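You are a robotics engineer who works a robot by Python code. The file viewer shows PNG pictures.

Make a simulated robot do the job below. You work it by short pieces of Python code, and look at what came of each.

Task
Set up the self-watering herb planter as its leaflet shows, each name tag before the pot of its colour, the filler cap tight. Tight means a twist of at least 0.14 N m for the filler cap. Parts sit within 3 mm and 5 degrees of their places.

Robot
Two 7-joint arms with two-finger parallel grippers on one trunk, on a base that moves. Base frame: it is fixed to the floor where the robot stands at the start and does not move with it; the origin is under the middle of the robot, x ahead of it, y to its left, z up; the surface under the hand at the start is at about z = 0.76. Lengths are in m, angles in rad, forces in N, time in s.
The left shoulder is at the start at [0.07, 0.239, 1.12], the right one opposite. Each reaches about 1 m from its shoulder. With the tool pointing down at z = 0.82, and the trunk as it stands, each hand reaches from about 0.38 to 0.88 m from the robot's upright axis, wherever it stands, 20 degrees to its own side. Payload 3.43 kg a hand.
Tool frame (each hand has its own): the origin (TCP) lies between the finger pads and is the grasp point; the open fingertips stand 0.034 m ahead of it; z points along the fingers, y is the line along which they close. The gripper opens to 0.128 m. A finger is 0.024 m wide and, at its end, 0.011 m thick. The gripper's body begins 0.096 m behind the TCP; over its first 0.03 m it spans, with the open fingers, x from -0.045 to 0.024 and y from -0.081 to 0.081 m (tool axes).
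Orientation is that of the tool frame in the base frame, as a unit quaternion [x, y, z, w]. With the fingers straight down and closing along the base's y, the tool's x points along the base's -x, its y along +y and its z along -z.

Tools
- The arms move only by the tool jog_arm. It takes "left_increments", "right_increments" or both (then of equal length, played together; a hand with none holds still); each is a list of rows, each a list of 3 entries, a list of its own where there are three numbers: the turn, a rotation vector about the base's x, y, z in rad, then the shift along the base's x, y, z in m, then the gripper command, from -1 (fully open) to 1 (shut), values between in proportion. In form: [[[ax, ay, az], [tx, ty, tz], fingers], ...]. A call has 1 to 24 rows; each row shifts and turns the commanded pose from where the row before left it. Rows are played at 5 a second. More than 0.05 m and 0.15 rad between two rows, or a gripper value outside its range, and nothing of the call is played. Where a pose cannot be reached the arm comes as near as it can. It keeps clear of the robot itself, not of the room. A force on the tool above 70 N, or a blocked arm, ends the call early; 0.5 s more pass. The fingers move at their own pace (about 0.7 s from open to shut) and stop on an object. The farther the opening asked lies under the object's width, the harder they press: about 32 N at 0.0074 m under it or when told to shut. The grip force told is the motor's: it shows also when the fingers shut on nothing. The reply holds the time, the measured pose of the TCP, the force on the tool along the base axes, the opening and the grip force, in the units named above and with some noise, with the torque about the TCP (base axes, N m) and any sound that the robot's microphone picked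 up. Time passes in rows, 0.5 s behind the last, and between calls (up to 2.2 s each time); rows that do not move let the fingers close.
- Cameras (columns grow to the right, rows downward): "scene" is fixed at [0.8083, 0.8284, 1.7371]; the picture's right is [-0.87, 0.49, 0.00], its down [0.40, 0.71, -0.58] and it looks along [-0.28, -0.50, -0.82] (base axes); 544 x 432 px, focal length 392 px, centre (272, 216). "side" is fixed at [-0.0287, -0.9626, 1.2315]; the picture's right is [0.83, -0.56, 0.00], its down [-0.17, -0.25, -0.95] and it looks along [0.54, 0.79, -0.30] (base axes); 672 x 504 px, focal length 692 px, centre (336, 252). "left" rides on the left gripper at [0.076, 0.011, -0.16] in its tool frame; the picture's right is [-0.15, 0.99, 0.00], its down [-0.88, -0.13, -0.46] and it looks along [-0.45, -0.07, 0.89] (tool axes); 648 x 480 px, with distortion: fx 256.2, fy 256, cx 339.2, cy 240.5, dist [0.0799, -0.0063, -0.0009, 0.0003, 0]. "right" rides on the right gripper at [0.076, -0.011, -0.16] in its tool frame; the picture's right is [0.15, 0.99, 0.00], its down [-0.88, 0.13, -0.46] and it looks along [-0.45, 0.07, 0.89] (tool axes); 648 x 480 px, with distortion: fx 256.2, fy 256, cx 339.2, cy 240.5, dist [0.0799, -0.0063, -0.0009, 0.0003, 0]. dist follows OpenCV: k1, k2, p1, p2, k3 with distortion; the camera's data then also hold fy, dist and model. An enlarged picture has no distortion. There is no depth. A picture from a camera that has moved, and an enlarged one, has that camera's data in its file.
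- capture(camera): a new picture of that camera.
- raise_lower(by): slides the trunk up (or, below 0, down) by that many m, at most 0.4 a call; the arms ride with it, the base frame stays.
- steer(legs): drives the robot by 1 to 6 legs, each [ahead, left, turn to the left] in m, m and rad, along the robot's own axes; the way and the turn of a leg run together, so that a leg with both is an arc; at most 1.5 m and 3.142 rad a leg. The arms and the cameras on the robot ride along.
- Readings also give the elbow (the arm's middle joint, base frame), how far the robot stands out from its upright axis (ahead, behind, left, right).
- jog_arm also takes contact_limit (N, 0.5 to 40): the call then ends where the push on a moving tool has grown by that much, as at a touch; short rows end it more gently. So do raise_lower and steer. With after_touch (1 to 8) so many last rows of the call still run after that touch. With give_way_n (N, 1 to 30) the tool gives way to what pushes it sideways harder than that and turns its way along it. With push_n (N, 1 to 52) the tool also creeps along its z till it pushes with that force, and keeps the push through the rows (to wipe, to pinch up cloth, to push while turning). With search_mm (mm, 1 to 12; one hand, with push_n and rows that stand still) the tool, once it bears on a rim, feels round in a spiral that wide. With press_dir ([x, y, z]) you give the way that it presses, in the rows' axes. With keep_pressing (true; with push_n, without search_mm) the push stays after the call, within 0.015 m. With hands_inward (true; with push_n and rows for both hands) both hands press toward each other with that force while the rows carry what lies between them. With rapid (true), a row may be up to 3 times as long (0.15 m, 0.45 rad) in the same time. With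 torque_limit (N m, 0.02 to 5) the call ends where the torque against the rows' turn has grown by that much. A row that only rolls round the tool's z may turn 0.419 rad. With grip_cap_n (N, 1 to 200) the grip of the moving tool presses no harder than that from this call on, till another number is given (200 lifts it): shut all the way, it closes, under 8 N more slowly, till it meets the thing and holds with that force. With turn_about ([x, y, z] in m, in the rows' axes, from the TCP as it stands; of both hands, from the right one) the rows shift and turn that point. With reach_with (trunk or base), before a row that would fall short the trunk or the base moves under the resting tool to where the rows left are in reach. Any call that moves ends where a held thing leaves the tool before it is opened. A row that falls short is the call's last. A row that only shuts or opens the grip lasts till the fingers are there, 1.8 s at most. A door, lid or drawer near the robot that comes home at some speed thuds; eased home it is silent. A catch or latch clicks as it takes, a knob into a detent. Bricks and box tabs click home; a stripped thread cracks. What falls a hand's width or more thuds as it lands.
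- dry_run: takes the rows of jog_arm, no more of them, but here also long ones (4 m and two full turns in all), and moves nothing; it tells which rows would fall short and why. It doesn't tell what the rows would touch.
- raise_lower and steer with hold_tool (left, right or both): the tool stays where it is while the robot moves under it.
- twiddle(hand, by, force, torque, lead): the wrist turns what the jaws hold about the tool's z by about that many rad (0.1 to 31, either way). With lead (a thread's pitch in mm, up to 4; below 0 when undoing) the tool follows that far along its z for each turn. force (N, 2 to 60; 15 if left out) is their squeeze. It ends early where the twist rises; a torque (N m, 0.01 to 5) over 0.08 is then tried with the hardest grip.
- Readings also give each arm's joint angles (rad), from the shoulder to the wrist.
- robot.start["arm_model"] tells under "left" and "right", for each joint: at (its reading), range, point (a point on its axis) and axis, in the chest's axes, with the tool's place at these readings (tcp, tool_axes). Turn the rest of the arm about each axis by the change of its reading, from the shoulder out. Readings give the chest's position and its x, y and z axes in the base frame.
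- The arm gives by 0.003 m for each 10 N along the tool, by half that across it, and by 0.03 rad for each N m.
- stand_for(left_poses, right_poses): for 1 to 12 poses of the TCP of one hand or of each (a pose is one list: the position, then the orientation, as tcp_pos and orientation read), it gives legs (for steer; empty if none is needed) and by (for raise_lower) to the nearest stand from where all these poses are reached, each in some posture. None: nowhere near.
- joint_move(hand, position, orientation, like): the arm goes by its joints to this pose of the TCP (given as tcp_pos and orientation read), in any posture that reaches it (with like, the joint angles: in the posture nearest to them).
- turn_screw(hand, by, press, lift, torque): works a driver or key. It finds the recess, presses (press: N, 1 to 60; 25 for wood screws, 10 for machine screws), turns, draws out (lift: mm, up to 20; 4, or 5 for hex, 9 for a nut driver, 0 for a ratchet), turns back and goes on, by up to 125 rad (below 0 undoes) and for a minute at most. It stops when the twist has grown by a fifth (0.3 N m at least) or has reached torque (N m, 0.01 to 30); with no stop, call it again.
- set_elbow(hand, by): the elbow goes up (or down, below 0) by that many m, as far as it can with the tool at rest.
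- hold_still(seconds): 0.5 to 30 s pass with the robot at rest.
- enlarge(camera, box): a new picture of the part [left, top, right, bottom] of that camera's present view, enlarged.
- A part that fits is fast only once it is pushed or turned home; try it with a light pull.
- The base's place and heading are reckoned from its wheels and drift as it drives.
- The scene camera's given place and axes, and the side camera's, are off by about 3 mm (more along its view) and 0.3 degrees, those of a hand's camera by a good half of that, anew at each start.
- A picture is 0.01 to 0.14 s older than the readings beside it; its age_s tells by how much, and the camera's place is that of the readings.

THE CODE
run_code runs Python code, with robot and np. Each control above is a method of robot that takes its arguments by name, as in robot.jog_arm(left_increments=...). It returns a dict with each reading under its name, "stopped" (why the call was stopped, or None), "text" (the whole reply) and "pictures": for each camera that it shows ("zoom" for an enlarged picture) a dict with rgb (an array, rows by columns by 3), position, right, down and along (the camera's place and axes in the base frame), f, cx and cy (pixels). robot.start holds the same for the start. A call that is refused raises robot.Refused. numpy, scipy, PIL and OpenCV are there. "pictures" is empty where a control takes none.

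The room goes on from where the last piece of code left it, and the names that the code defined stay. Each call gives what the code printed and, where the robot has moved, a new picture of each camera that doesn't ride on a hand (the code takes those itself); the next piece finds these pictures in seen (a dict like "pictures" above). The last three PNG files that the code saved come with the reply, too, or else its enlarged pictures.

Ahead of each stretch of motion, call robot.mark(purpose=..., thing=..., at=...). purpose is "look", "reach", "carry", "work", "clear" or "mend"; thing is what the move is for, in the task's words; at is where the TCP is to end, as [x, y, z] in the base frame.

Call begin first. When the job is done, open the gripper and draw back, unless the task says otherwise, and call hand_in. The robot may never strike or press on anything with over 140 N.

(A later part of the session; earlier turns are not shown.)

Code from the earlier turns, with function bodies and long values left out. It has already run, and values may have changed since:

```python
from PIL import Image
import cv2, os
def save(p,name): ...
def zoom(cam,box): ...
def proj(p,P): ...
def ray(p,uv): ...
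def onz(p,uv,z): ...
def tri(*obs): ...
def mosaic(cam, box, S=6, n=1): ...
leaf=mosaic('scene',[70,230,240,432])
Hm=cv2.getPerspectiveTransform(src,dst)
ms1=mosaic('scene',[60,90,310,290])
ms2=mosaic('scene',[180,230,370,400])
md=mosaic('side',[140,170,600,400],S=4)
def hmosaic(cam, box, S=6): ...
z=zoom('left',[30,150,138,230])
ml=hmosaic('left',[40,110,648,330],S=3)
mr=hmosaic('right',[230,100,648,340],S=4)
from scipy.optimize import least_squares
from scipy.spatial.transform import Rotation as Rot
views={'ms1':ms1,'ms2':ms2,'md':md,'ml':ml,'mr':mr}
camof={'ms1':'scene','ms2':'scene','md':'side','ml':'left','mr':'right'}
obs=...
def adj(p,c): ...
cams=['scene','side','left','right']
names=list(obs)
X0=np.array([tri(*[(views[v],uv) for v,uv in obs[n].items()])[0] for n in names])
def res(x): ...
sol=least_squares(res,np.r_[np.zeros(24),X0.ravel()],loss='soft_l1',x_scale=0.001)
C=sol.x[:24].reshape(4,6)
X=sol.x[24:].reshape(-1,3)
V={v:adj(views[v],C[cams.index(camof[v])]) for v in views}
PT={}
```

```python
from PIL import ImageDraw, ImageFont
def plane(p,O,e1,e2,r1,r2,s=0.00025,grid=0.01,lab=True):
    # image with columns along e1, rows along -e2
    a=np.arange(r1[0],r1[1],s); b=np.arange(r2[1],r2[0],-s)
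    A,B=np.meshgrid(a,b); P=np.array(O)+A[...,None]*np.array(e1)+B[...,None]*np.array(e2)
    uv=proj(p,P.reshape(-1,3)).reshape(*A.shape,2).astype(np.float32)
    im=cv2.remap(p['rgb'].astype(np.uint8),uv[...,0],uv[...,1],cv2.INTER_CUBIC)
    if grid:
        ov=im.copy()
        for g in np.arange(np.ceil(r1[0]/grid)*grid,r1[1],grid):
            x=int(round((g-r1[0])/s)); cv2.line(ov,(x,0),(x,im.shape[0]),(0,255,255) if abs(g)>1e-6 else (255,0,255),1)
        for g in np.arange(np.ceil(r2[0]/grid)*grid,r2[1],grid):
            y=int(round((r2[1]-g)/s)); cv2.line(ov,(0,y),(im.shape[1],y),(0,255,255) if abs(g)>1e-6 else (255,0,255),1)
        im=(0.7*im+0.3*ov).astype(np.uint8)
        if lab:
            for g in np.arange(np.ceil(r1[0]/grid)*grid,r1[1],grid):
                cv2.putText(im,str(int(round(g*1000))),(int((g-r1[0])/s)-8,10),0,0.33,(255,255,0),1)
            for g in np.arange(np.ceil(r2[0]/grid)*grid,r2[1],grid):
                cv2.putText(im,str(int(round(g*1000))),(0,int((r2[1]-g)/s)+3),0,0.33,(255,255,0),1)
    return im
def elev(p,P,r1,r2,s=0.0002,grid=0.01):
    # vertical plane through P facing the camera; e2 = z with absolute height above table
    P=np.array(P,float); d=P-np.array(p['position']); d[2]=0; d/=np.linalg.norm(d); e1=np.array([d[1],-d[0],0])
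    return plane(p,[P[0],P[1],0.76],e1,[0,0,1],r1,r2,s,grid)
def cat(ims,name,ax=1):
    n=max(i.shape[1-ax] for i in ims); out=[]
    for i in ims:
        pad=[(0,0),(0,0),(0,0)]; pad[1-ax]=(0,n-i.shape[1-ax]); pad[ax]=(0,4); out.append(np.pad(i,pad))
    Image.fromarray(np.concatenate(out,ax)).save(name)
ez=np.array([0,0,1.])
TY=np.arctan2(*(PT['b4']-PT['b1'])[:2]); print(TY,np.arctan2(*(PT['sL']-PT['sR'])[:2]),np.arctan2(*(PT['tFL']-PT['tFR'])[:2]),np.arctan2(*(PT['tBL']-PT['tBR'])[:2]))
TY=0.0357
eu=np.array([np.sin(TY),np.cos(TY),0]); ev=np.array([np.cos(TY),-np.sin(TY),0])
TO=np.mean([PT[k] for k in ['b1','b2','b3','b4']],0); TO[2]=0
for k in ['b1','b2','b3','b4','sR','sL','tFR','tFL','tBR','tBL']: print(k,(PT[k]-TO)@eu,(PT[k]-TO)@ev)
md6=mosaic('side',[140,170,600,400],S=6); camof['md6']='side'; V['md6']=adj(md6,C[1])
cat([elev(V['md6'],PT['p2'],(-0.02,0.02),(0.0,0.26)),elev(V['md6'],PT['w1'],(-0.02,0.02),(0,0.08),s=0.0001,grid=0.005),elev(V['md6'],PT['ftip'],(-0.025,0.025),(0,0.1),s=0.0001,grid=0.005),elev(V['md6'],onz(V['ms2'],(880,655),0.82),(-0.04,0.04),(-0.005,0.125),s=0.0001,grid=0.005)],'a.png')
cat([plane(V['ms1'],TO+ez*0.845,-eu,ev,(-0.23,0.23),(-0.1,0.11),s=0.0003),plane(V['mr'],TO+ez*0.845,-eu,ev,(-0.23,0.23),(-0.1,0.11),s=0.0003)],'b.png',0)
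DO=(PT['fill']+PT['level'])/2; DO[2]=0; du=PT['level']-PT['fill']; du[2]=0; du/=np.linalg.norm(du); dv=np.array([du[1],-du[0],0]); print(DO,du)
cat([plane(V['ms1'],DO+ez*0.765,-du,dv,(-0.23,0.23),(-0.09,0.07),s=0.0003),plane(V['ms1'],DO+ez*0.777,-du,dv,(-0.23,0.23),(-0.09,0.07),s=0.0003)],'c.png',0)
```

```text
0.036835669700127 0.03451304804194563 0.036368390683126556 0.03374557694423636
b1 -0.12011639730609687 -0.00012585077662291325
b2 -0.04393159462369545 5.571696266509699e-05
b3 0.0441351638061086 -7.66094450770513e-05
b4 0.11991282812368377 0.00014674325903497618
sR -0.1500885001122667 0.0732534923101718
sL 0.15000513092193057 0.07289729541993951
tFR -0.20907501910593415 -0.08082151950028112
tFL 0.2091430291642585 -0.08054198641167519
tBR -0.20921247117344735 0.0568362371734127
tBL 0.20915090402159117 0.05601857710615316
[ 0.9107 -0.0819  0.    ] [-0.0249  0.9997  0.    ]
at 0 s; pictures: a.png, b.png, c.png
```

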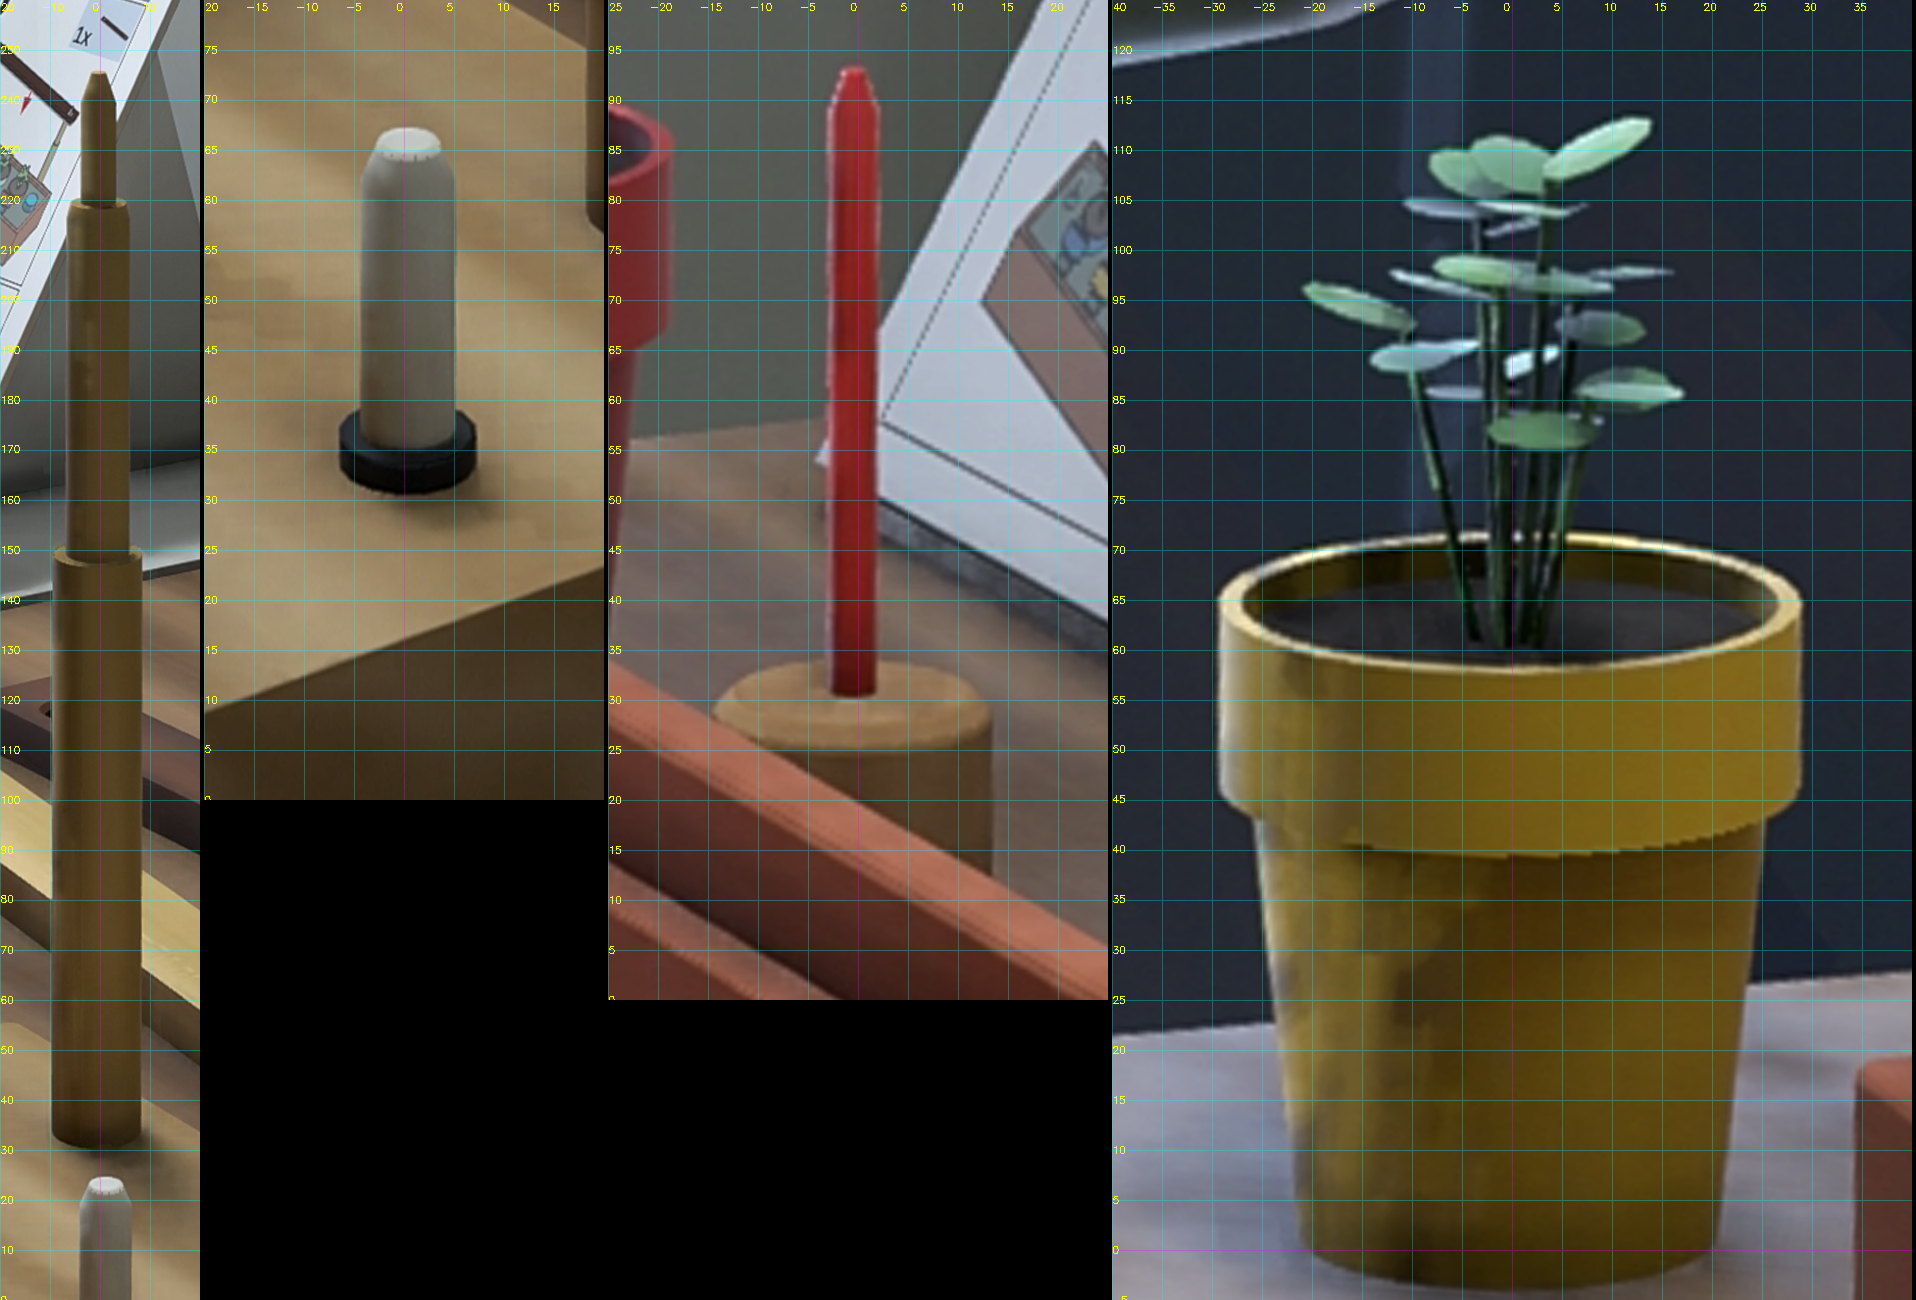

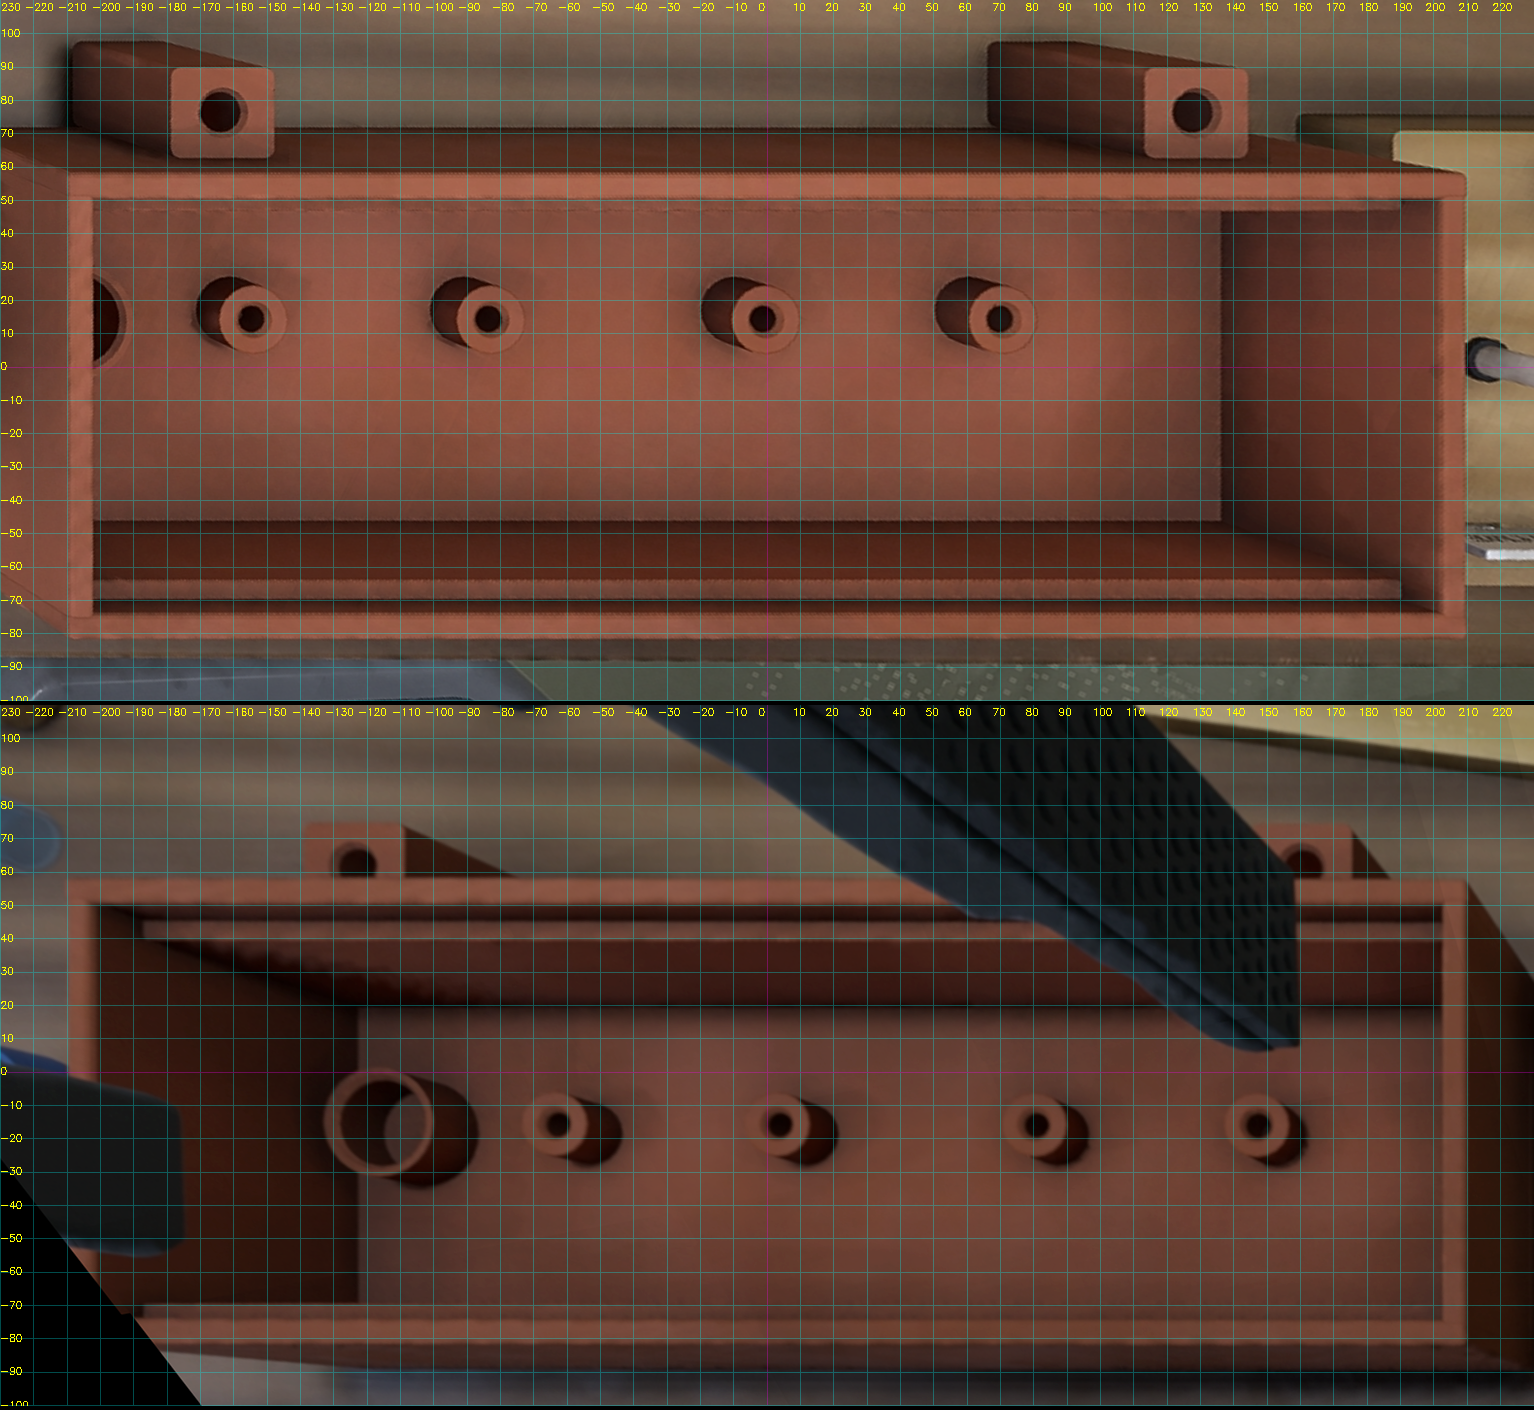

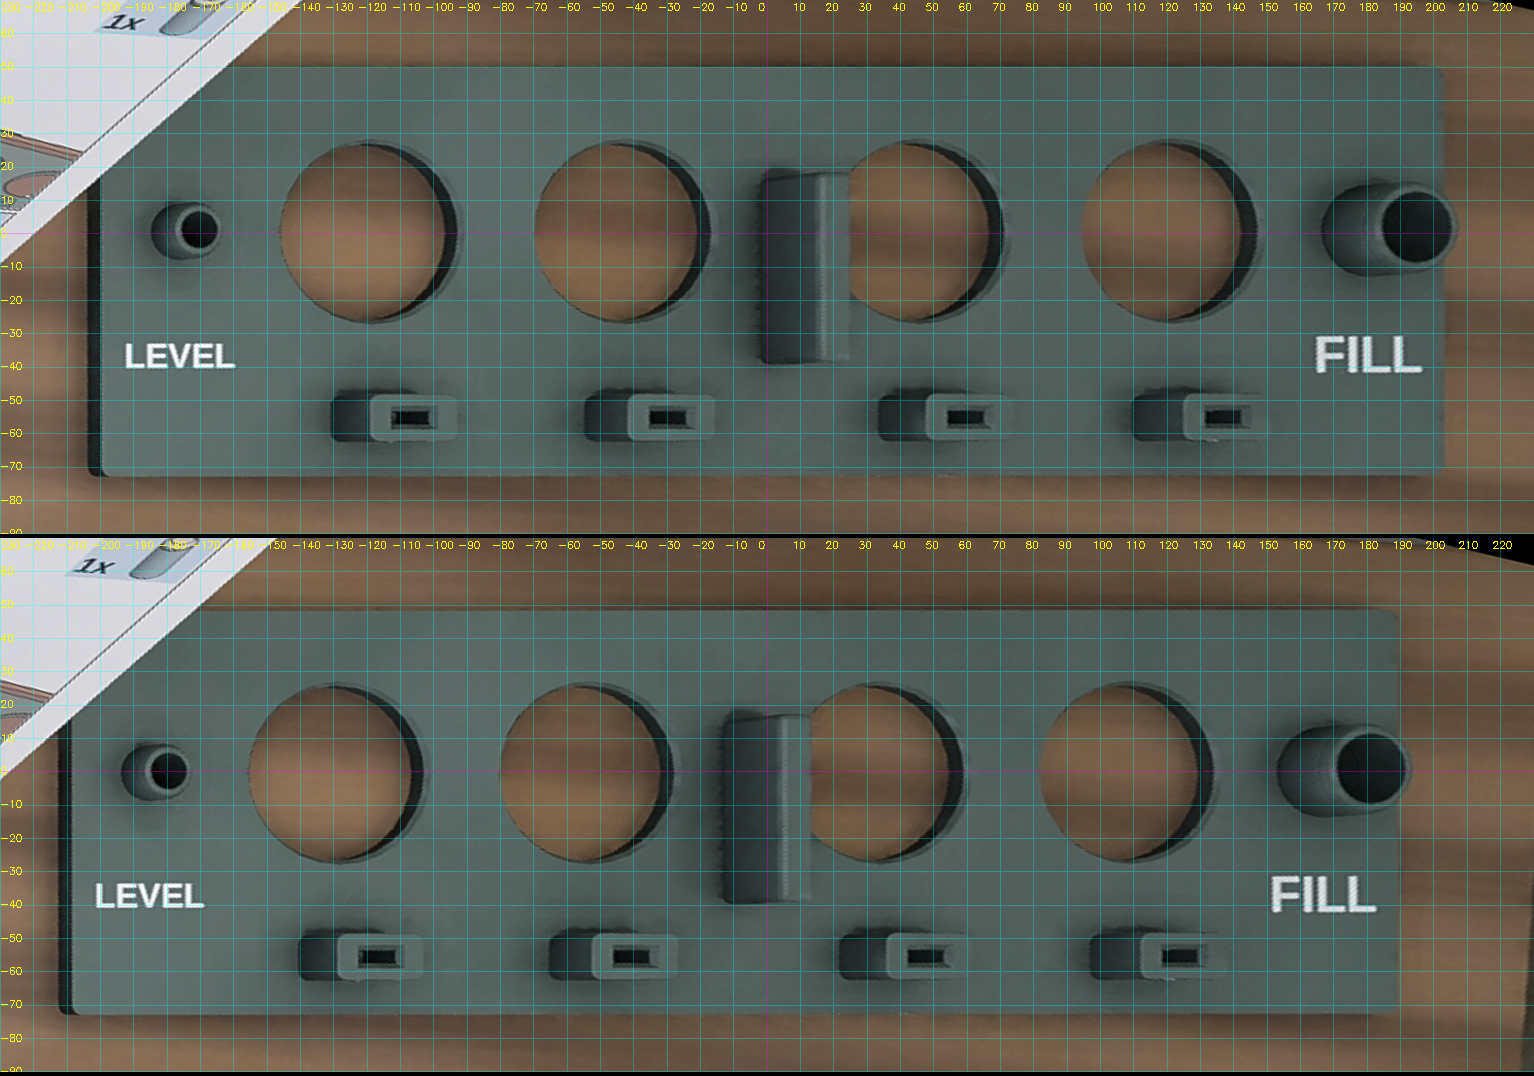

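```python
def leafcrop(box,k=4):
    T=np.array([[k,0,-box[0]*k],[0,k,-box[1]*k],[0,0,1.]])
    return cv2.warpPerspective(leaf['rgb'],T@Hm,((box[2]-box[0])*k,(box[3]-box[1])*k),flags=cv2.INTER_CUBIC)
cat([leafcrop([580,155,660,240],6),leafcrop([890,150,970,235],6),leafcrop([1520,140,1600,225],6),leafcrop([1020,550,1120,690],4)],'a0.png')
cat([leafcrop([1360,270,1600,470],3),leafcrop([700,480,980,770],3)],'a1.png')
cat([np.array(Image.open('a0.png')),np.array(Image.open('a1.png'))],'a.png',0)
cat([leafcrop([500,820,860,1110],3),leafcrop([990,250,1280,440],3)],'b.png')
# rack
WO=np.mean([PT[k] for k in ['w1','w2','w3','w4']],0); WO[2]=0; wu=PT['w4']-PT['w1']; wu[2]=0; wu/=np.linalg.norm(wu); wv=np.array([wu[1],-wu[0],0]); print(WO,wu,[ (PT[k]-WO)@wu for k in ['w1','w2','w3','w4','p1','p2']],[ (PT[k]-WO)@wv for k in ['w1','w2','w3','w4','p1','p2']])
cat([plane(V[v],WO+ez*0.8205,-wu,wv,(-0.125,0.125),(-0.075,-0.03),s=0.00015,grid=0.005) for v in ['ms1','mr','ml','md6']],'c.png',0)
```

```text
[ 0.542  -0.1696  0.    ] [0.0437 0.999  0.    ] [np.float64(-0.08400758965512085), np.float64(-0.027791837208727143), np.float64(0.02803630485975391), np.float64(0.08376312200409414), np.float64(-0.05670067566620003), np.float64(0.055552898721121464)] [np.float64(-7.372725687235221e-05), np.float64(0.00013897918810238524), np.float64(8.475325642094586e-06), np.float64(-7.372725687235231e-05), np.float64(0.05562809912595205), np.float64(0.055801319309356334)]
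at 0 s; pictures: a.png, b.png, c.png
```

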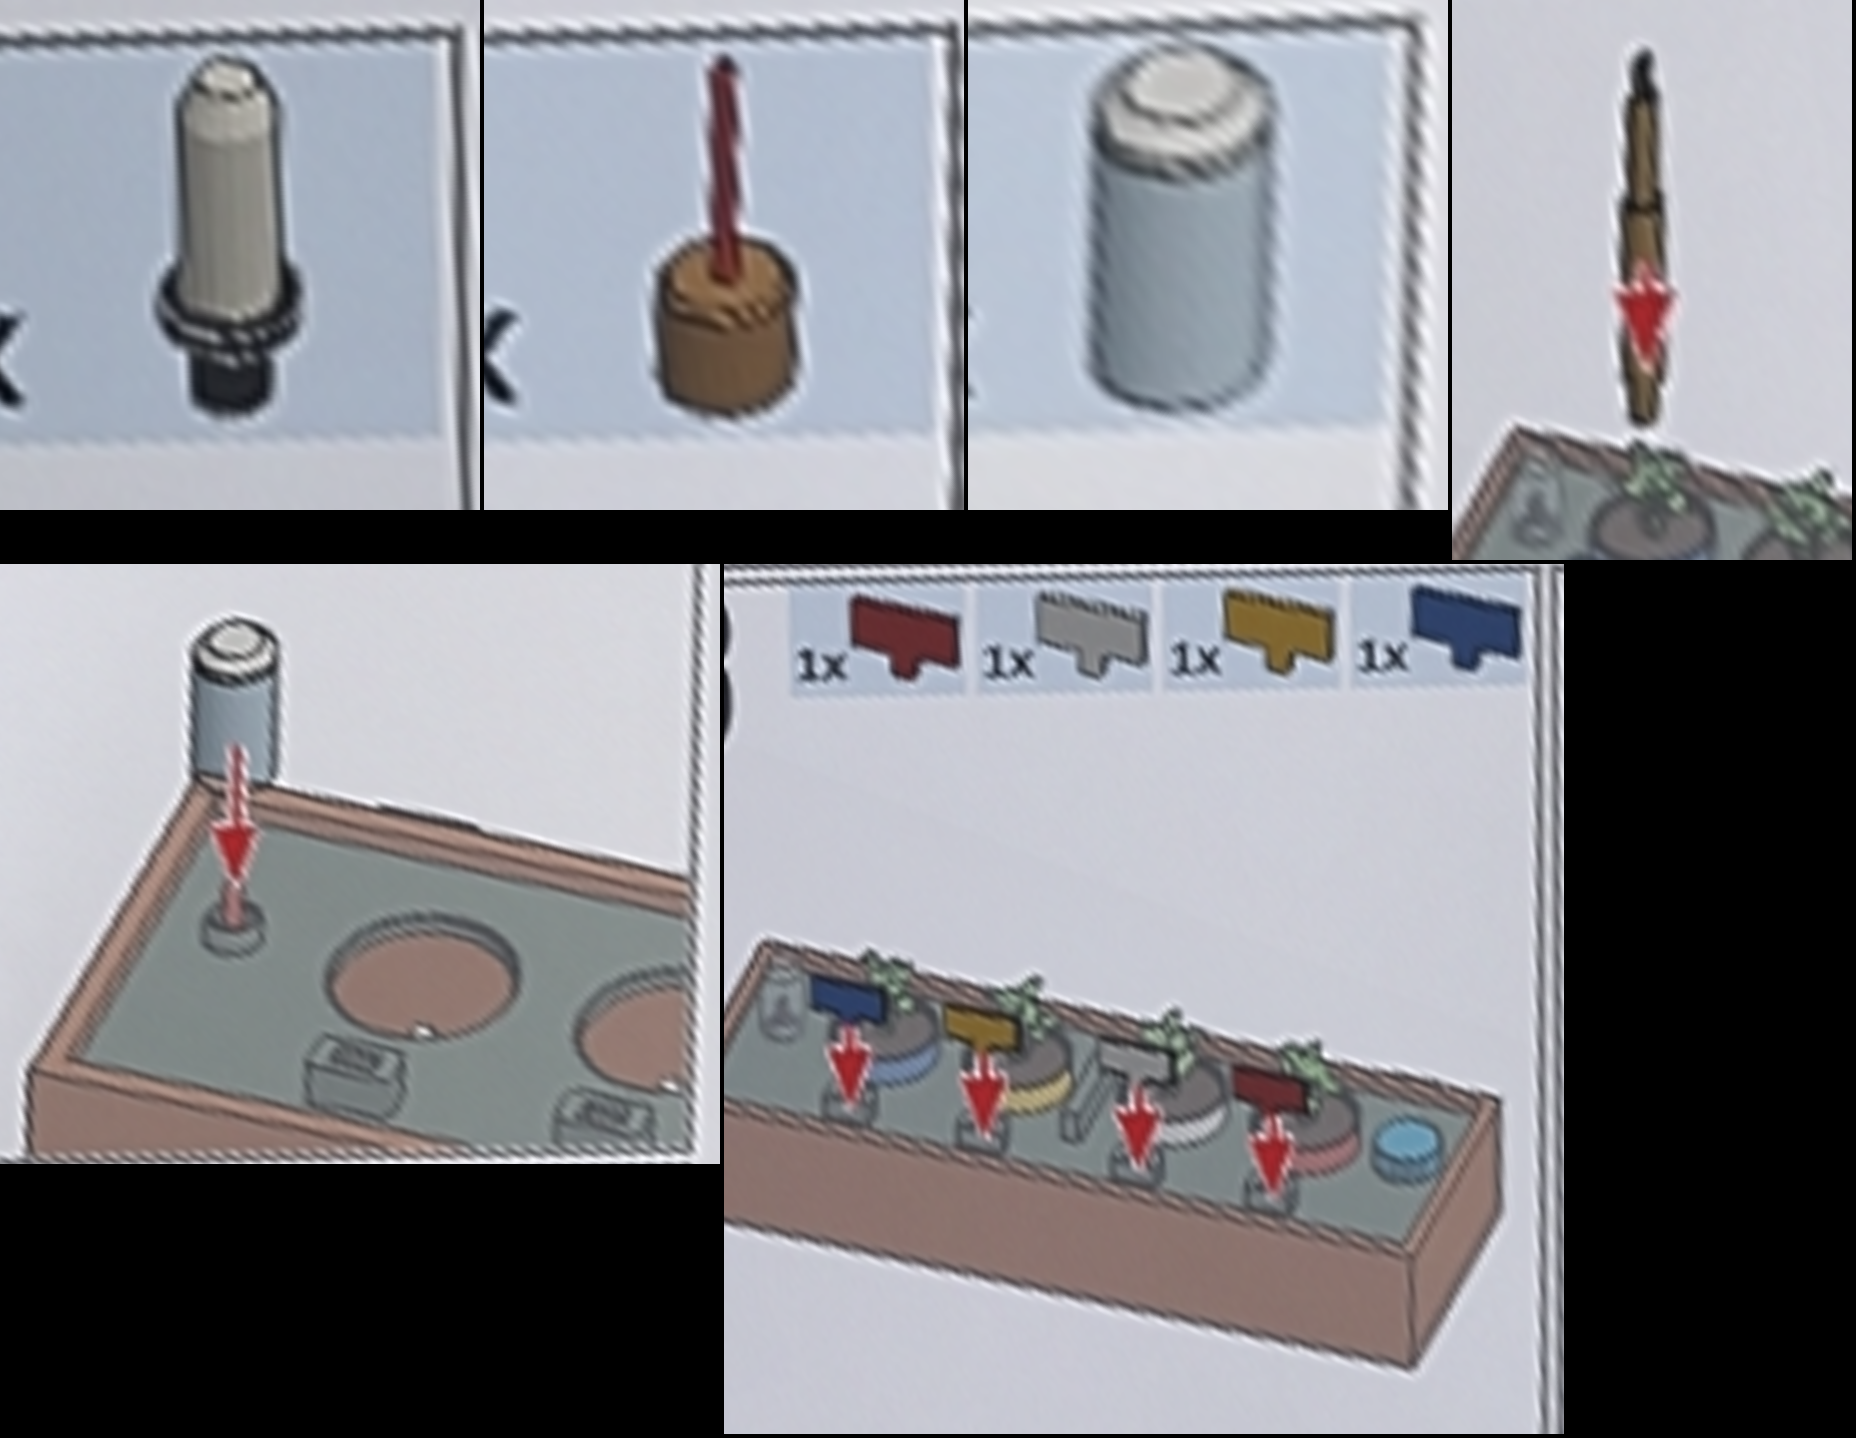

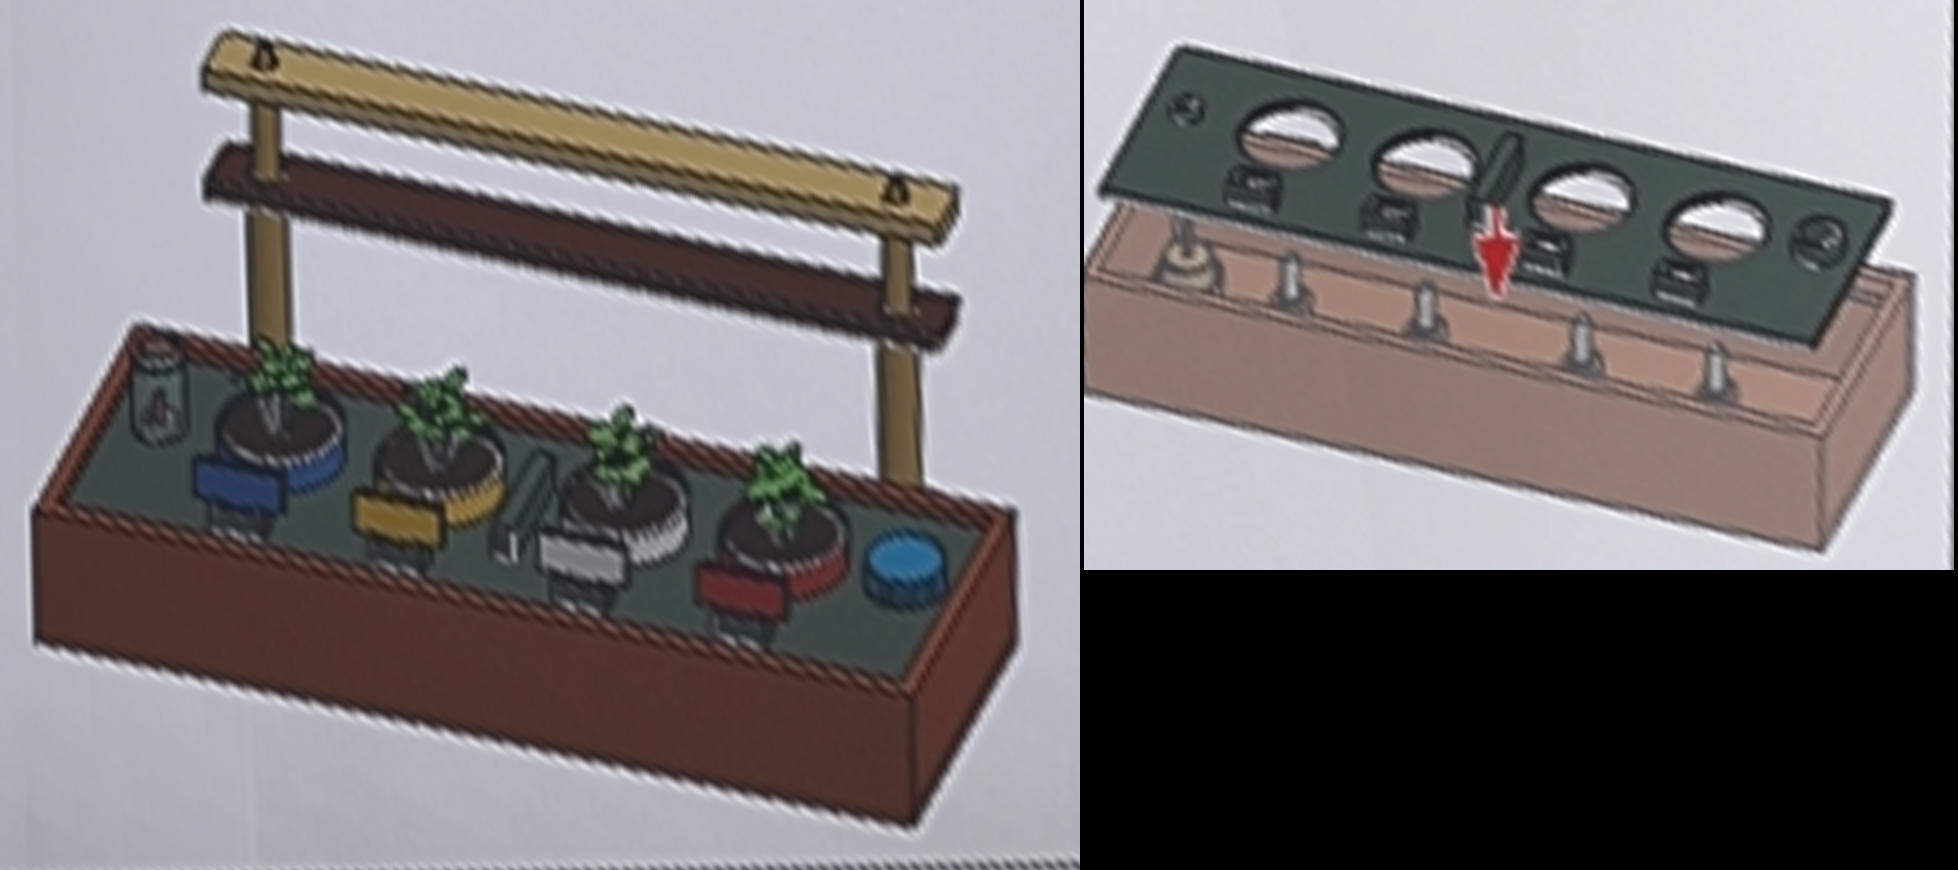

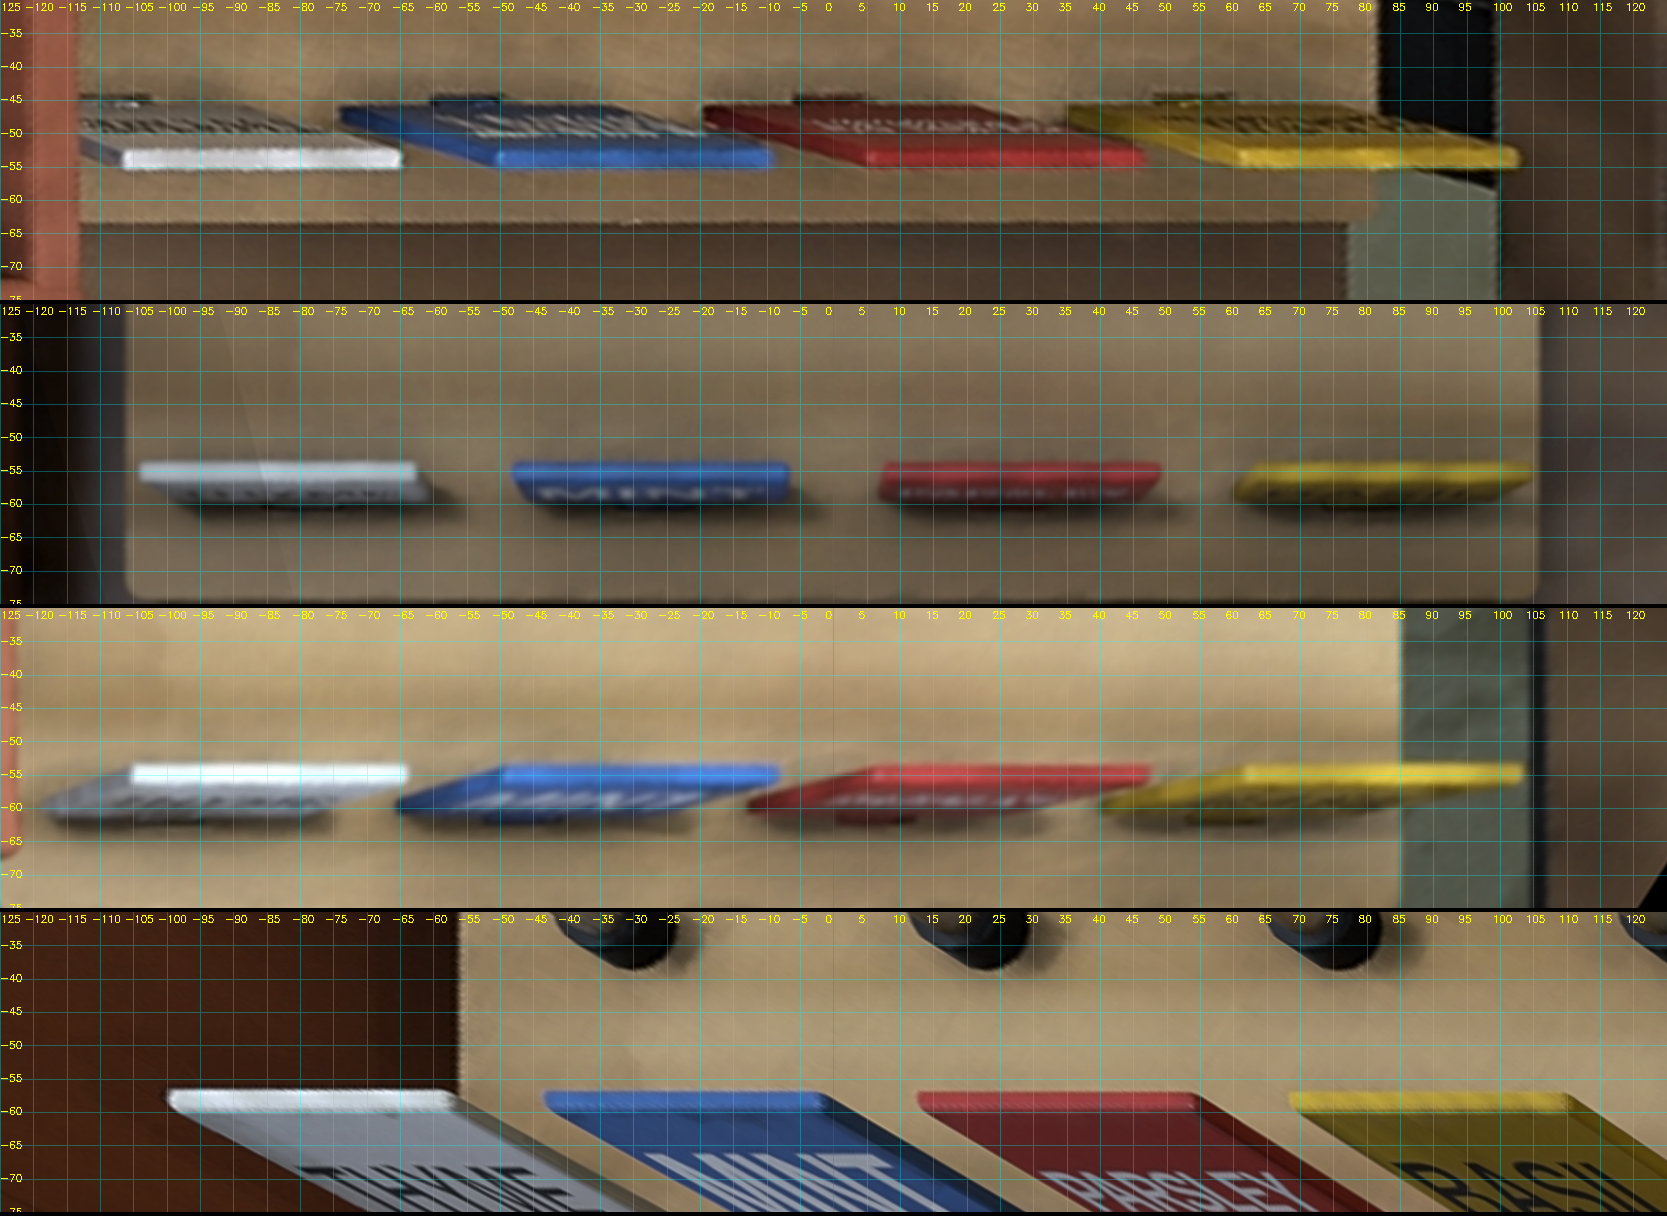

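```python
pots={}
for n,uv in {'blue':(612,295),'yellow':(880,655),'white':(701,804),'red':(414,828)}.items():
    pots[n]=onz(V['ms2'],uv,0.8255); print(n,pots[n])
ims=[plane(V['ms2'],[pots[n][0],pots[n][1],0.8255],[0,-1,0],[1,0,0],(-0.035,0.035),(-0.035,0.035),s=0.00016,grid=0.005) for n in pots]
cat(ims,'a0.png')
ims=[elev(V['ms1'],PT['cap'],(-0.025,0.025),(-0.03,0.05),s=0.00015,grid=0.005),elev(V['md6'],PT['cap'],(-0.025,0.025),(-0.01,0.05),s=0.00015,grid=0.005),elev(V['ms2'],PT['glass'],(-0.025,0.025),(-0.03,0.08),s=0.00015,grid=0.005),elev(V['mr'],PT['glass'],(-0.025,0.025),(-0.02,0.08),s=0.00015,grid=0.005),elev(V['ms2'],PT['ftip'],(-0.025,0.025),(-0.04,0.10),s=0.00015,grid=0.005)]
cat(ims,'a1.png'); cat([np.array(Image.open('a0.png')),np.array(Image.open('a1.png'))],'a.png',0)
# inner back wall plane, deck rib plane, deck necks
ims=[plane(V['md6'],TO+ev*0.0505+ez*0.76,-eu,ez,(-0.22,-0.08),(0.0,0.095),s=0.00015,grid=0.005),plane(V['md6'],DO-du*0.0072+ez*0.76,dv,ez,(-0.06,0.04),(-0.005,0.04),s=0.00015,grid=0.005)]
cat(ims,'b0.png')
ims=[elev(V['md6'],PT['fill'],(-0.025,0.025),(-0.005,0.03),s=0.0001,grid=0.005),elev(V['md6'],PT['level'],(-0.025,0.025),(-0.005,0.03),s=0.0001,grid=0.005),elev(V['md6'],TO+eu*0.18,(-0.025,0.025),(0.0,0.05),s=0.0001,grid=0.005)]
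cat(ims,'b1.png'); cat([np.array(Image.open('b0.png')),np.array(Image.open('b1.png'))],'b.png',0)
g=mosaic('scene',[150,0,300,170]); Vg=adj(g,C[0])
s=robot.start; print(s['left_tcp_pos'],s['right_tcp_pos'])
save(g,'c.png')
```

```text
blue [0.5642 0.4525 0.8255]
yellow [0.5501 0.6365 0.8255]
white [0.64   0.6506 0.8255]
red [0.738  0.6059 0.8255]
[0.488, 0.1878, 1.0782] [0.5021, -0.1402, 1.1114]
at 0 s; pictures: b1.png, b.png, c.png
```

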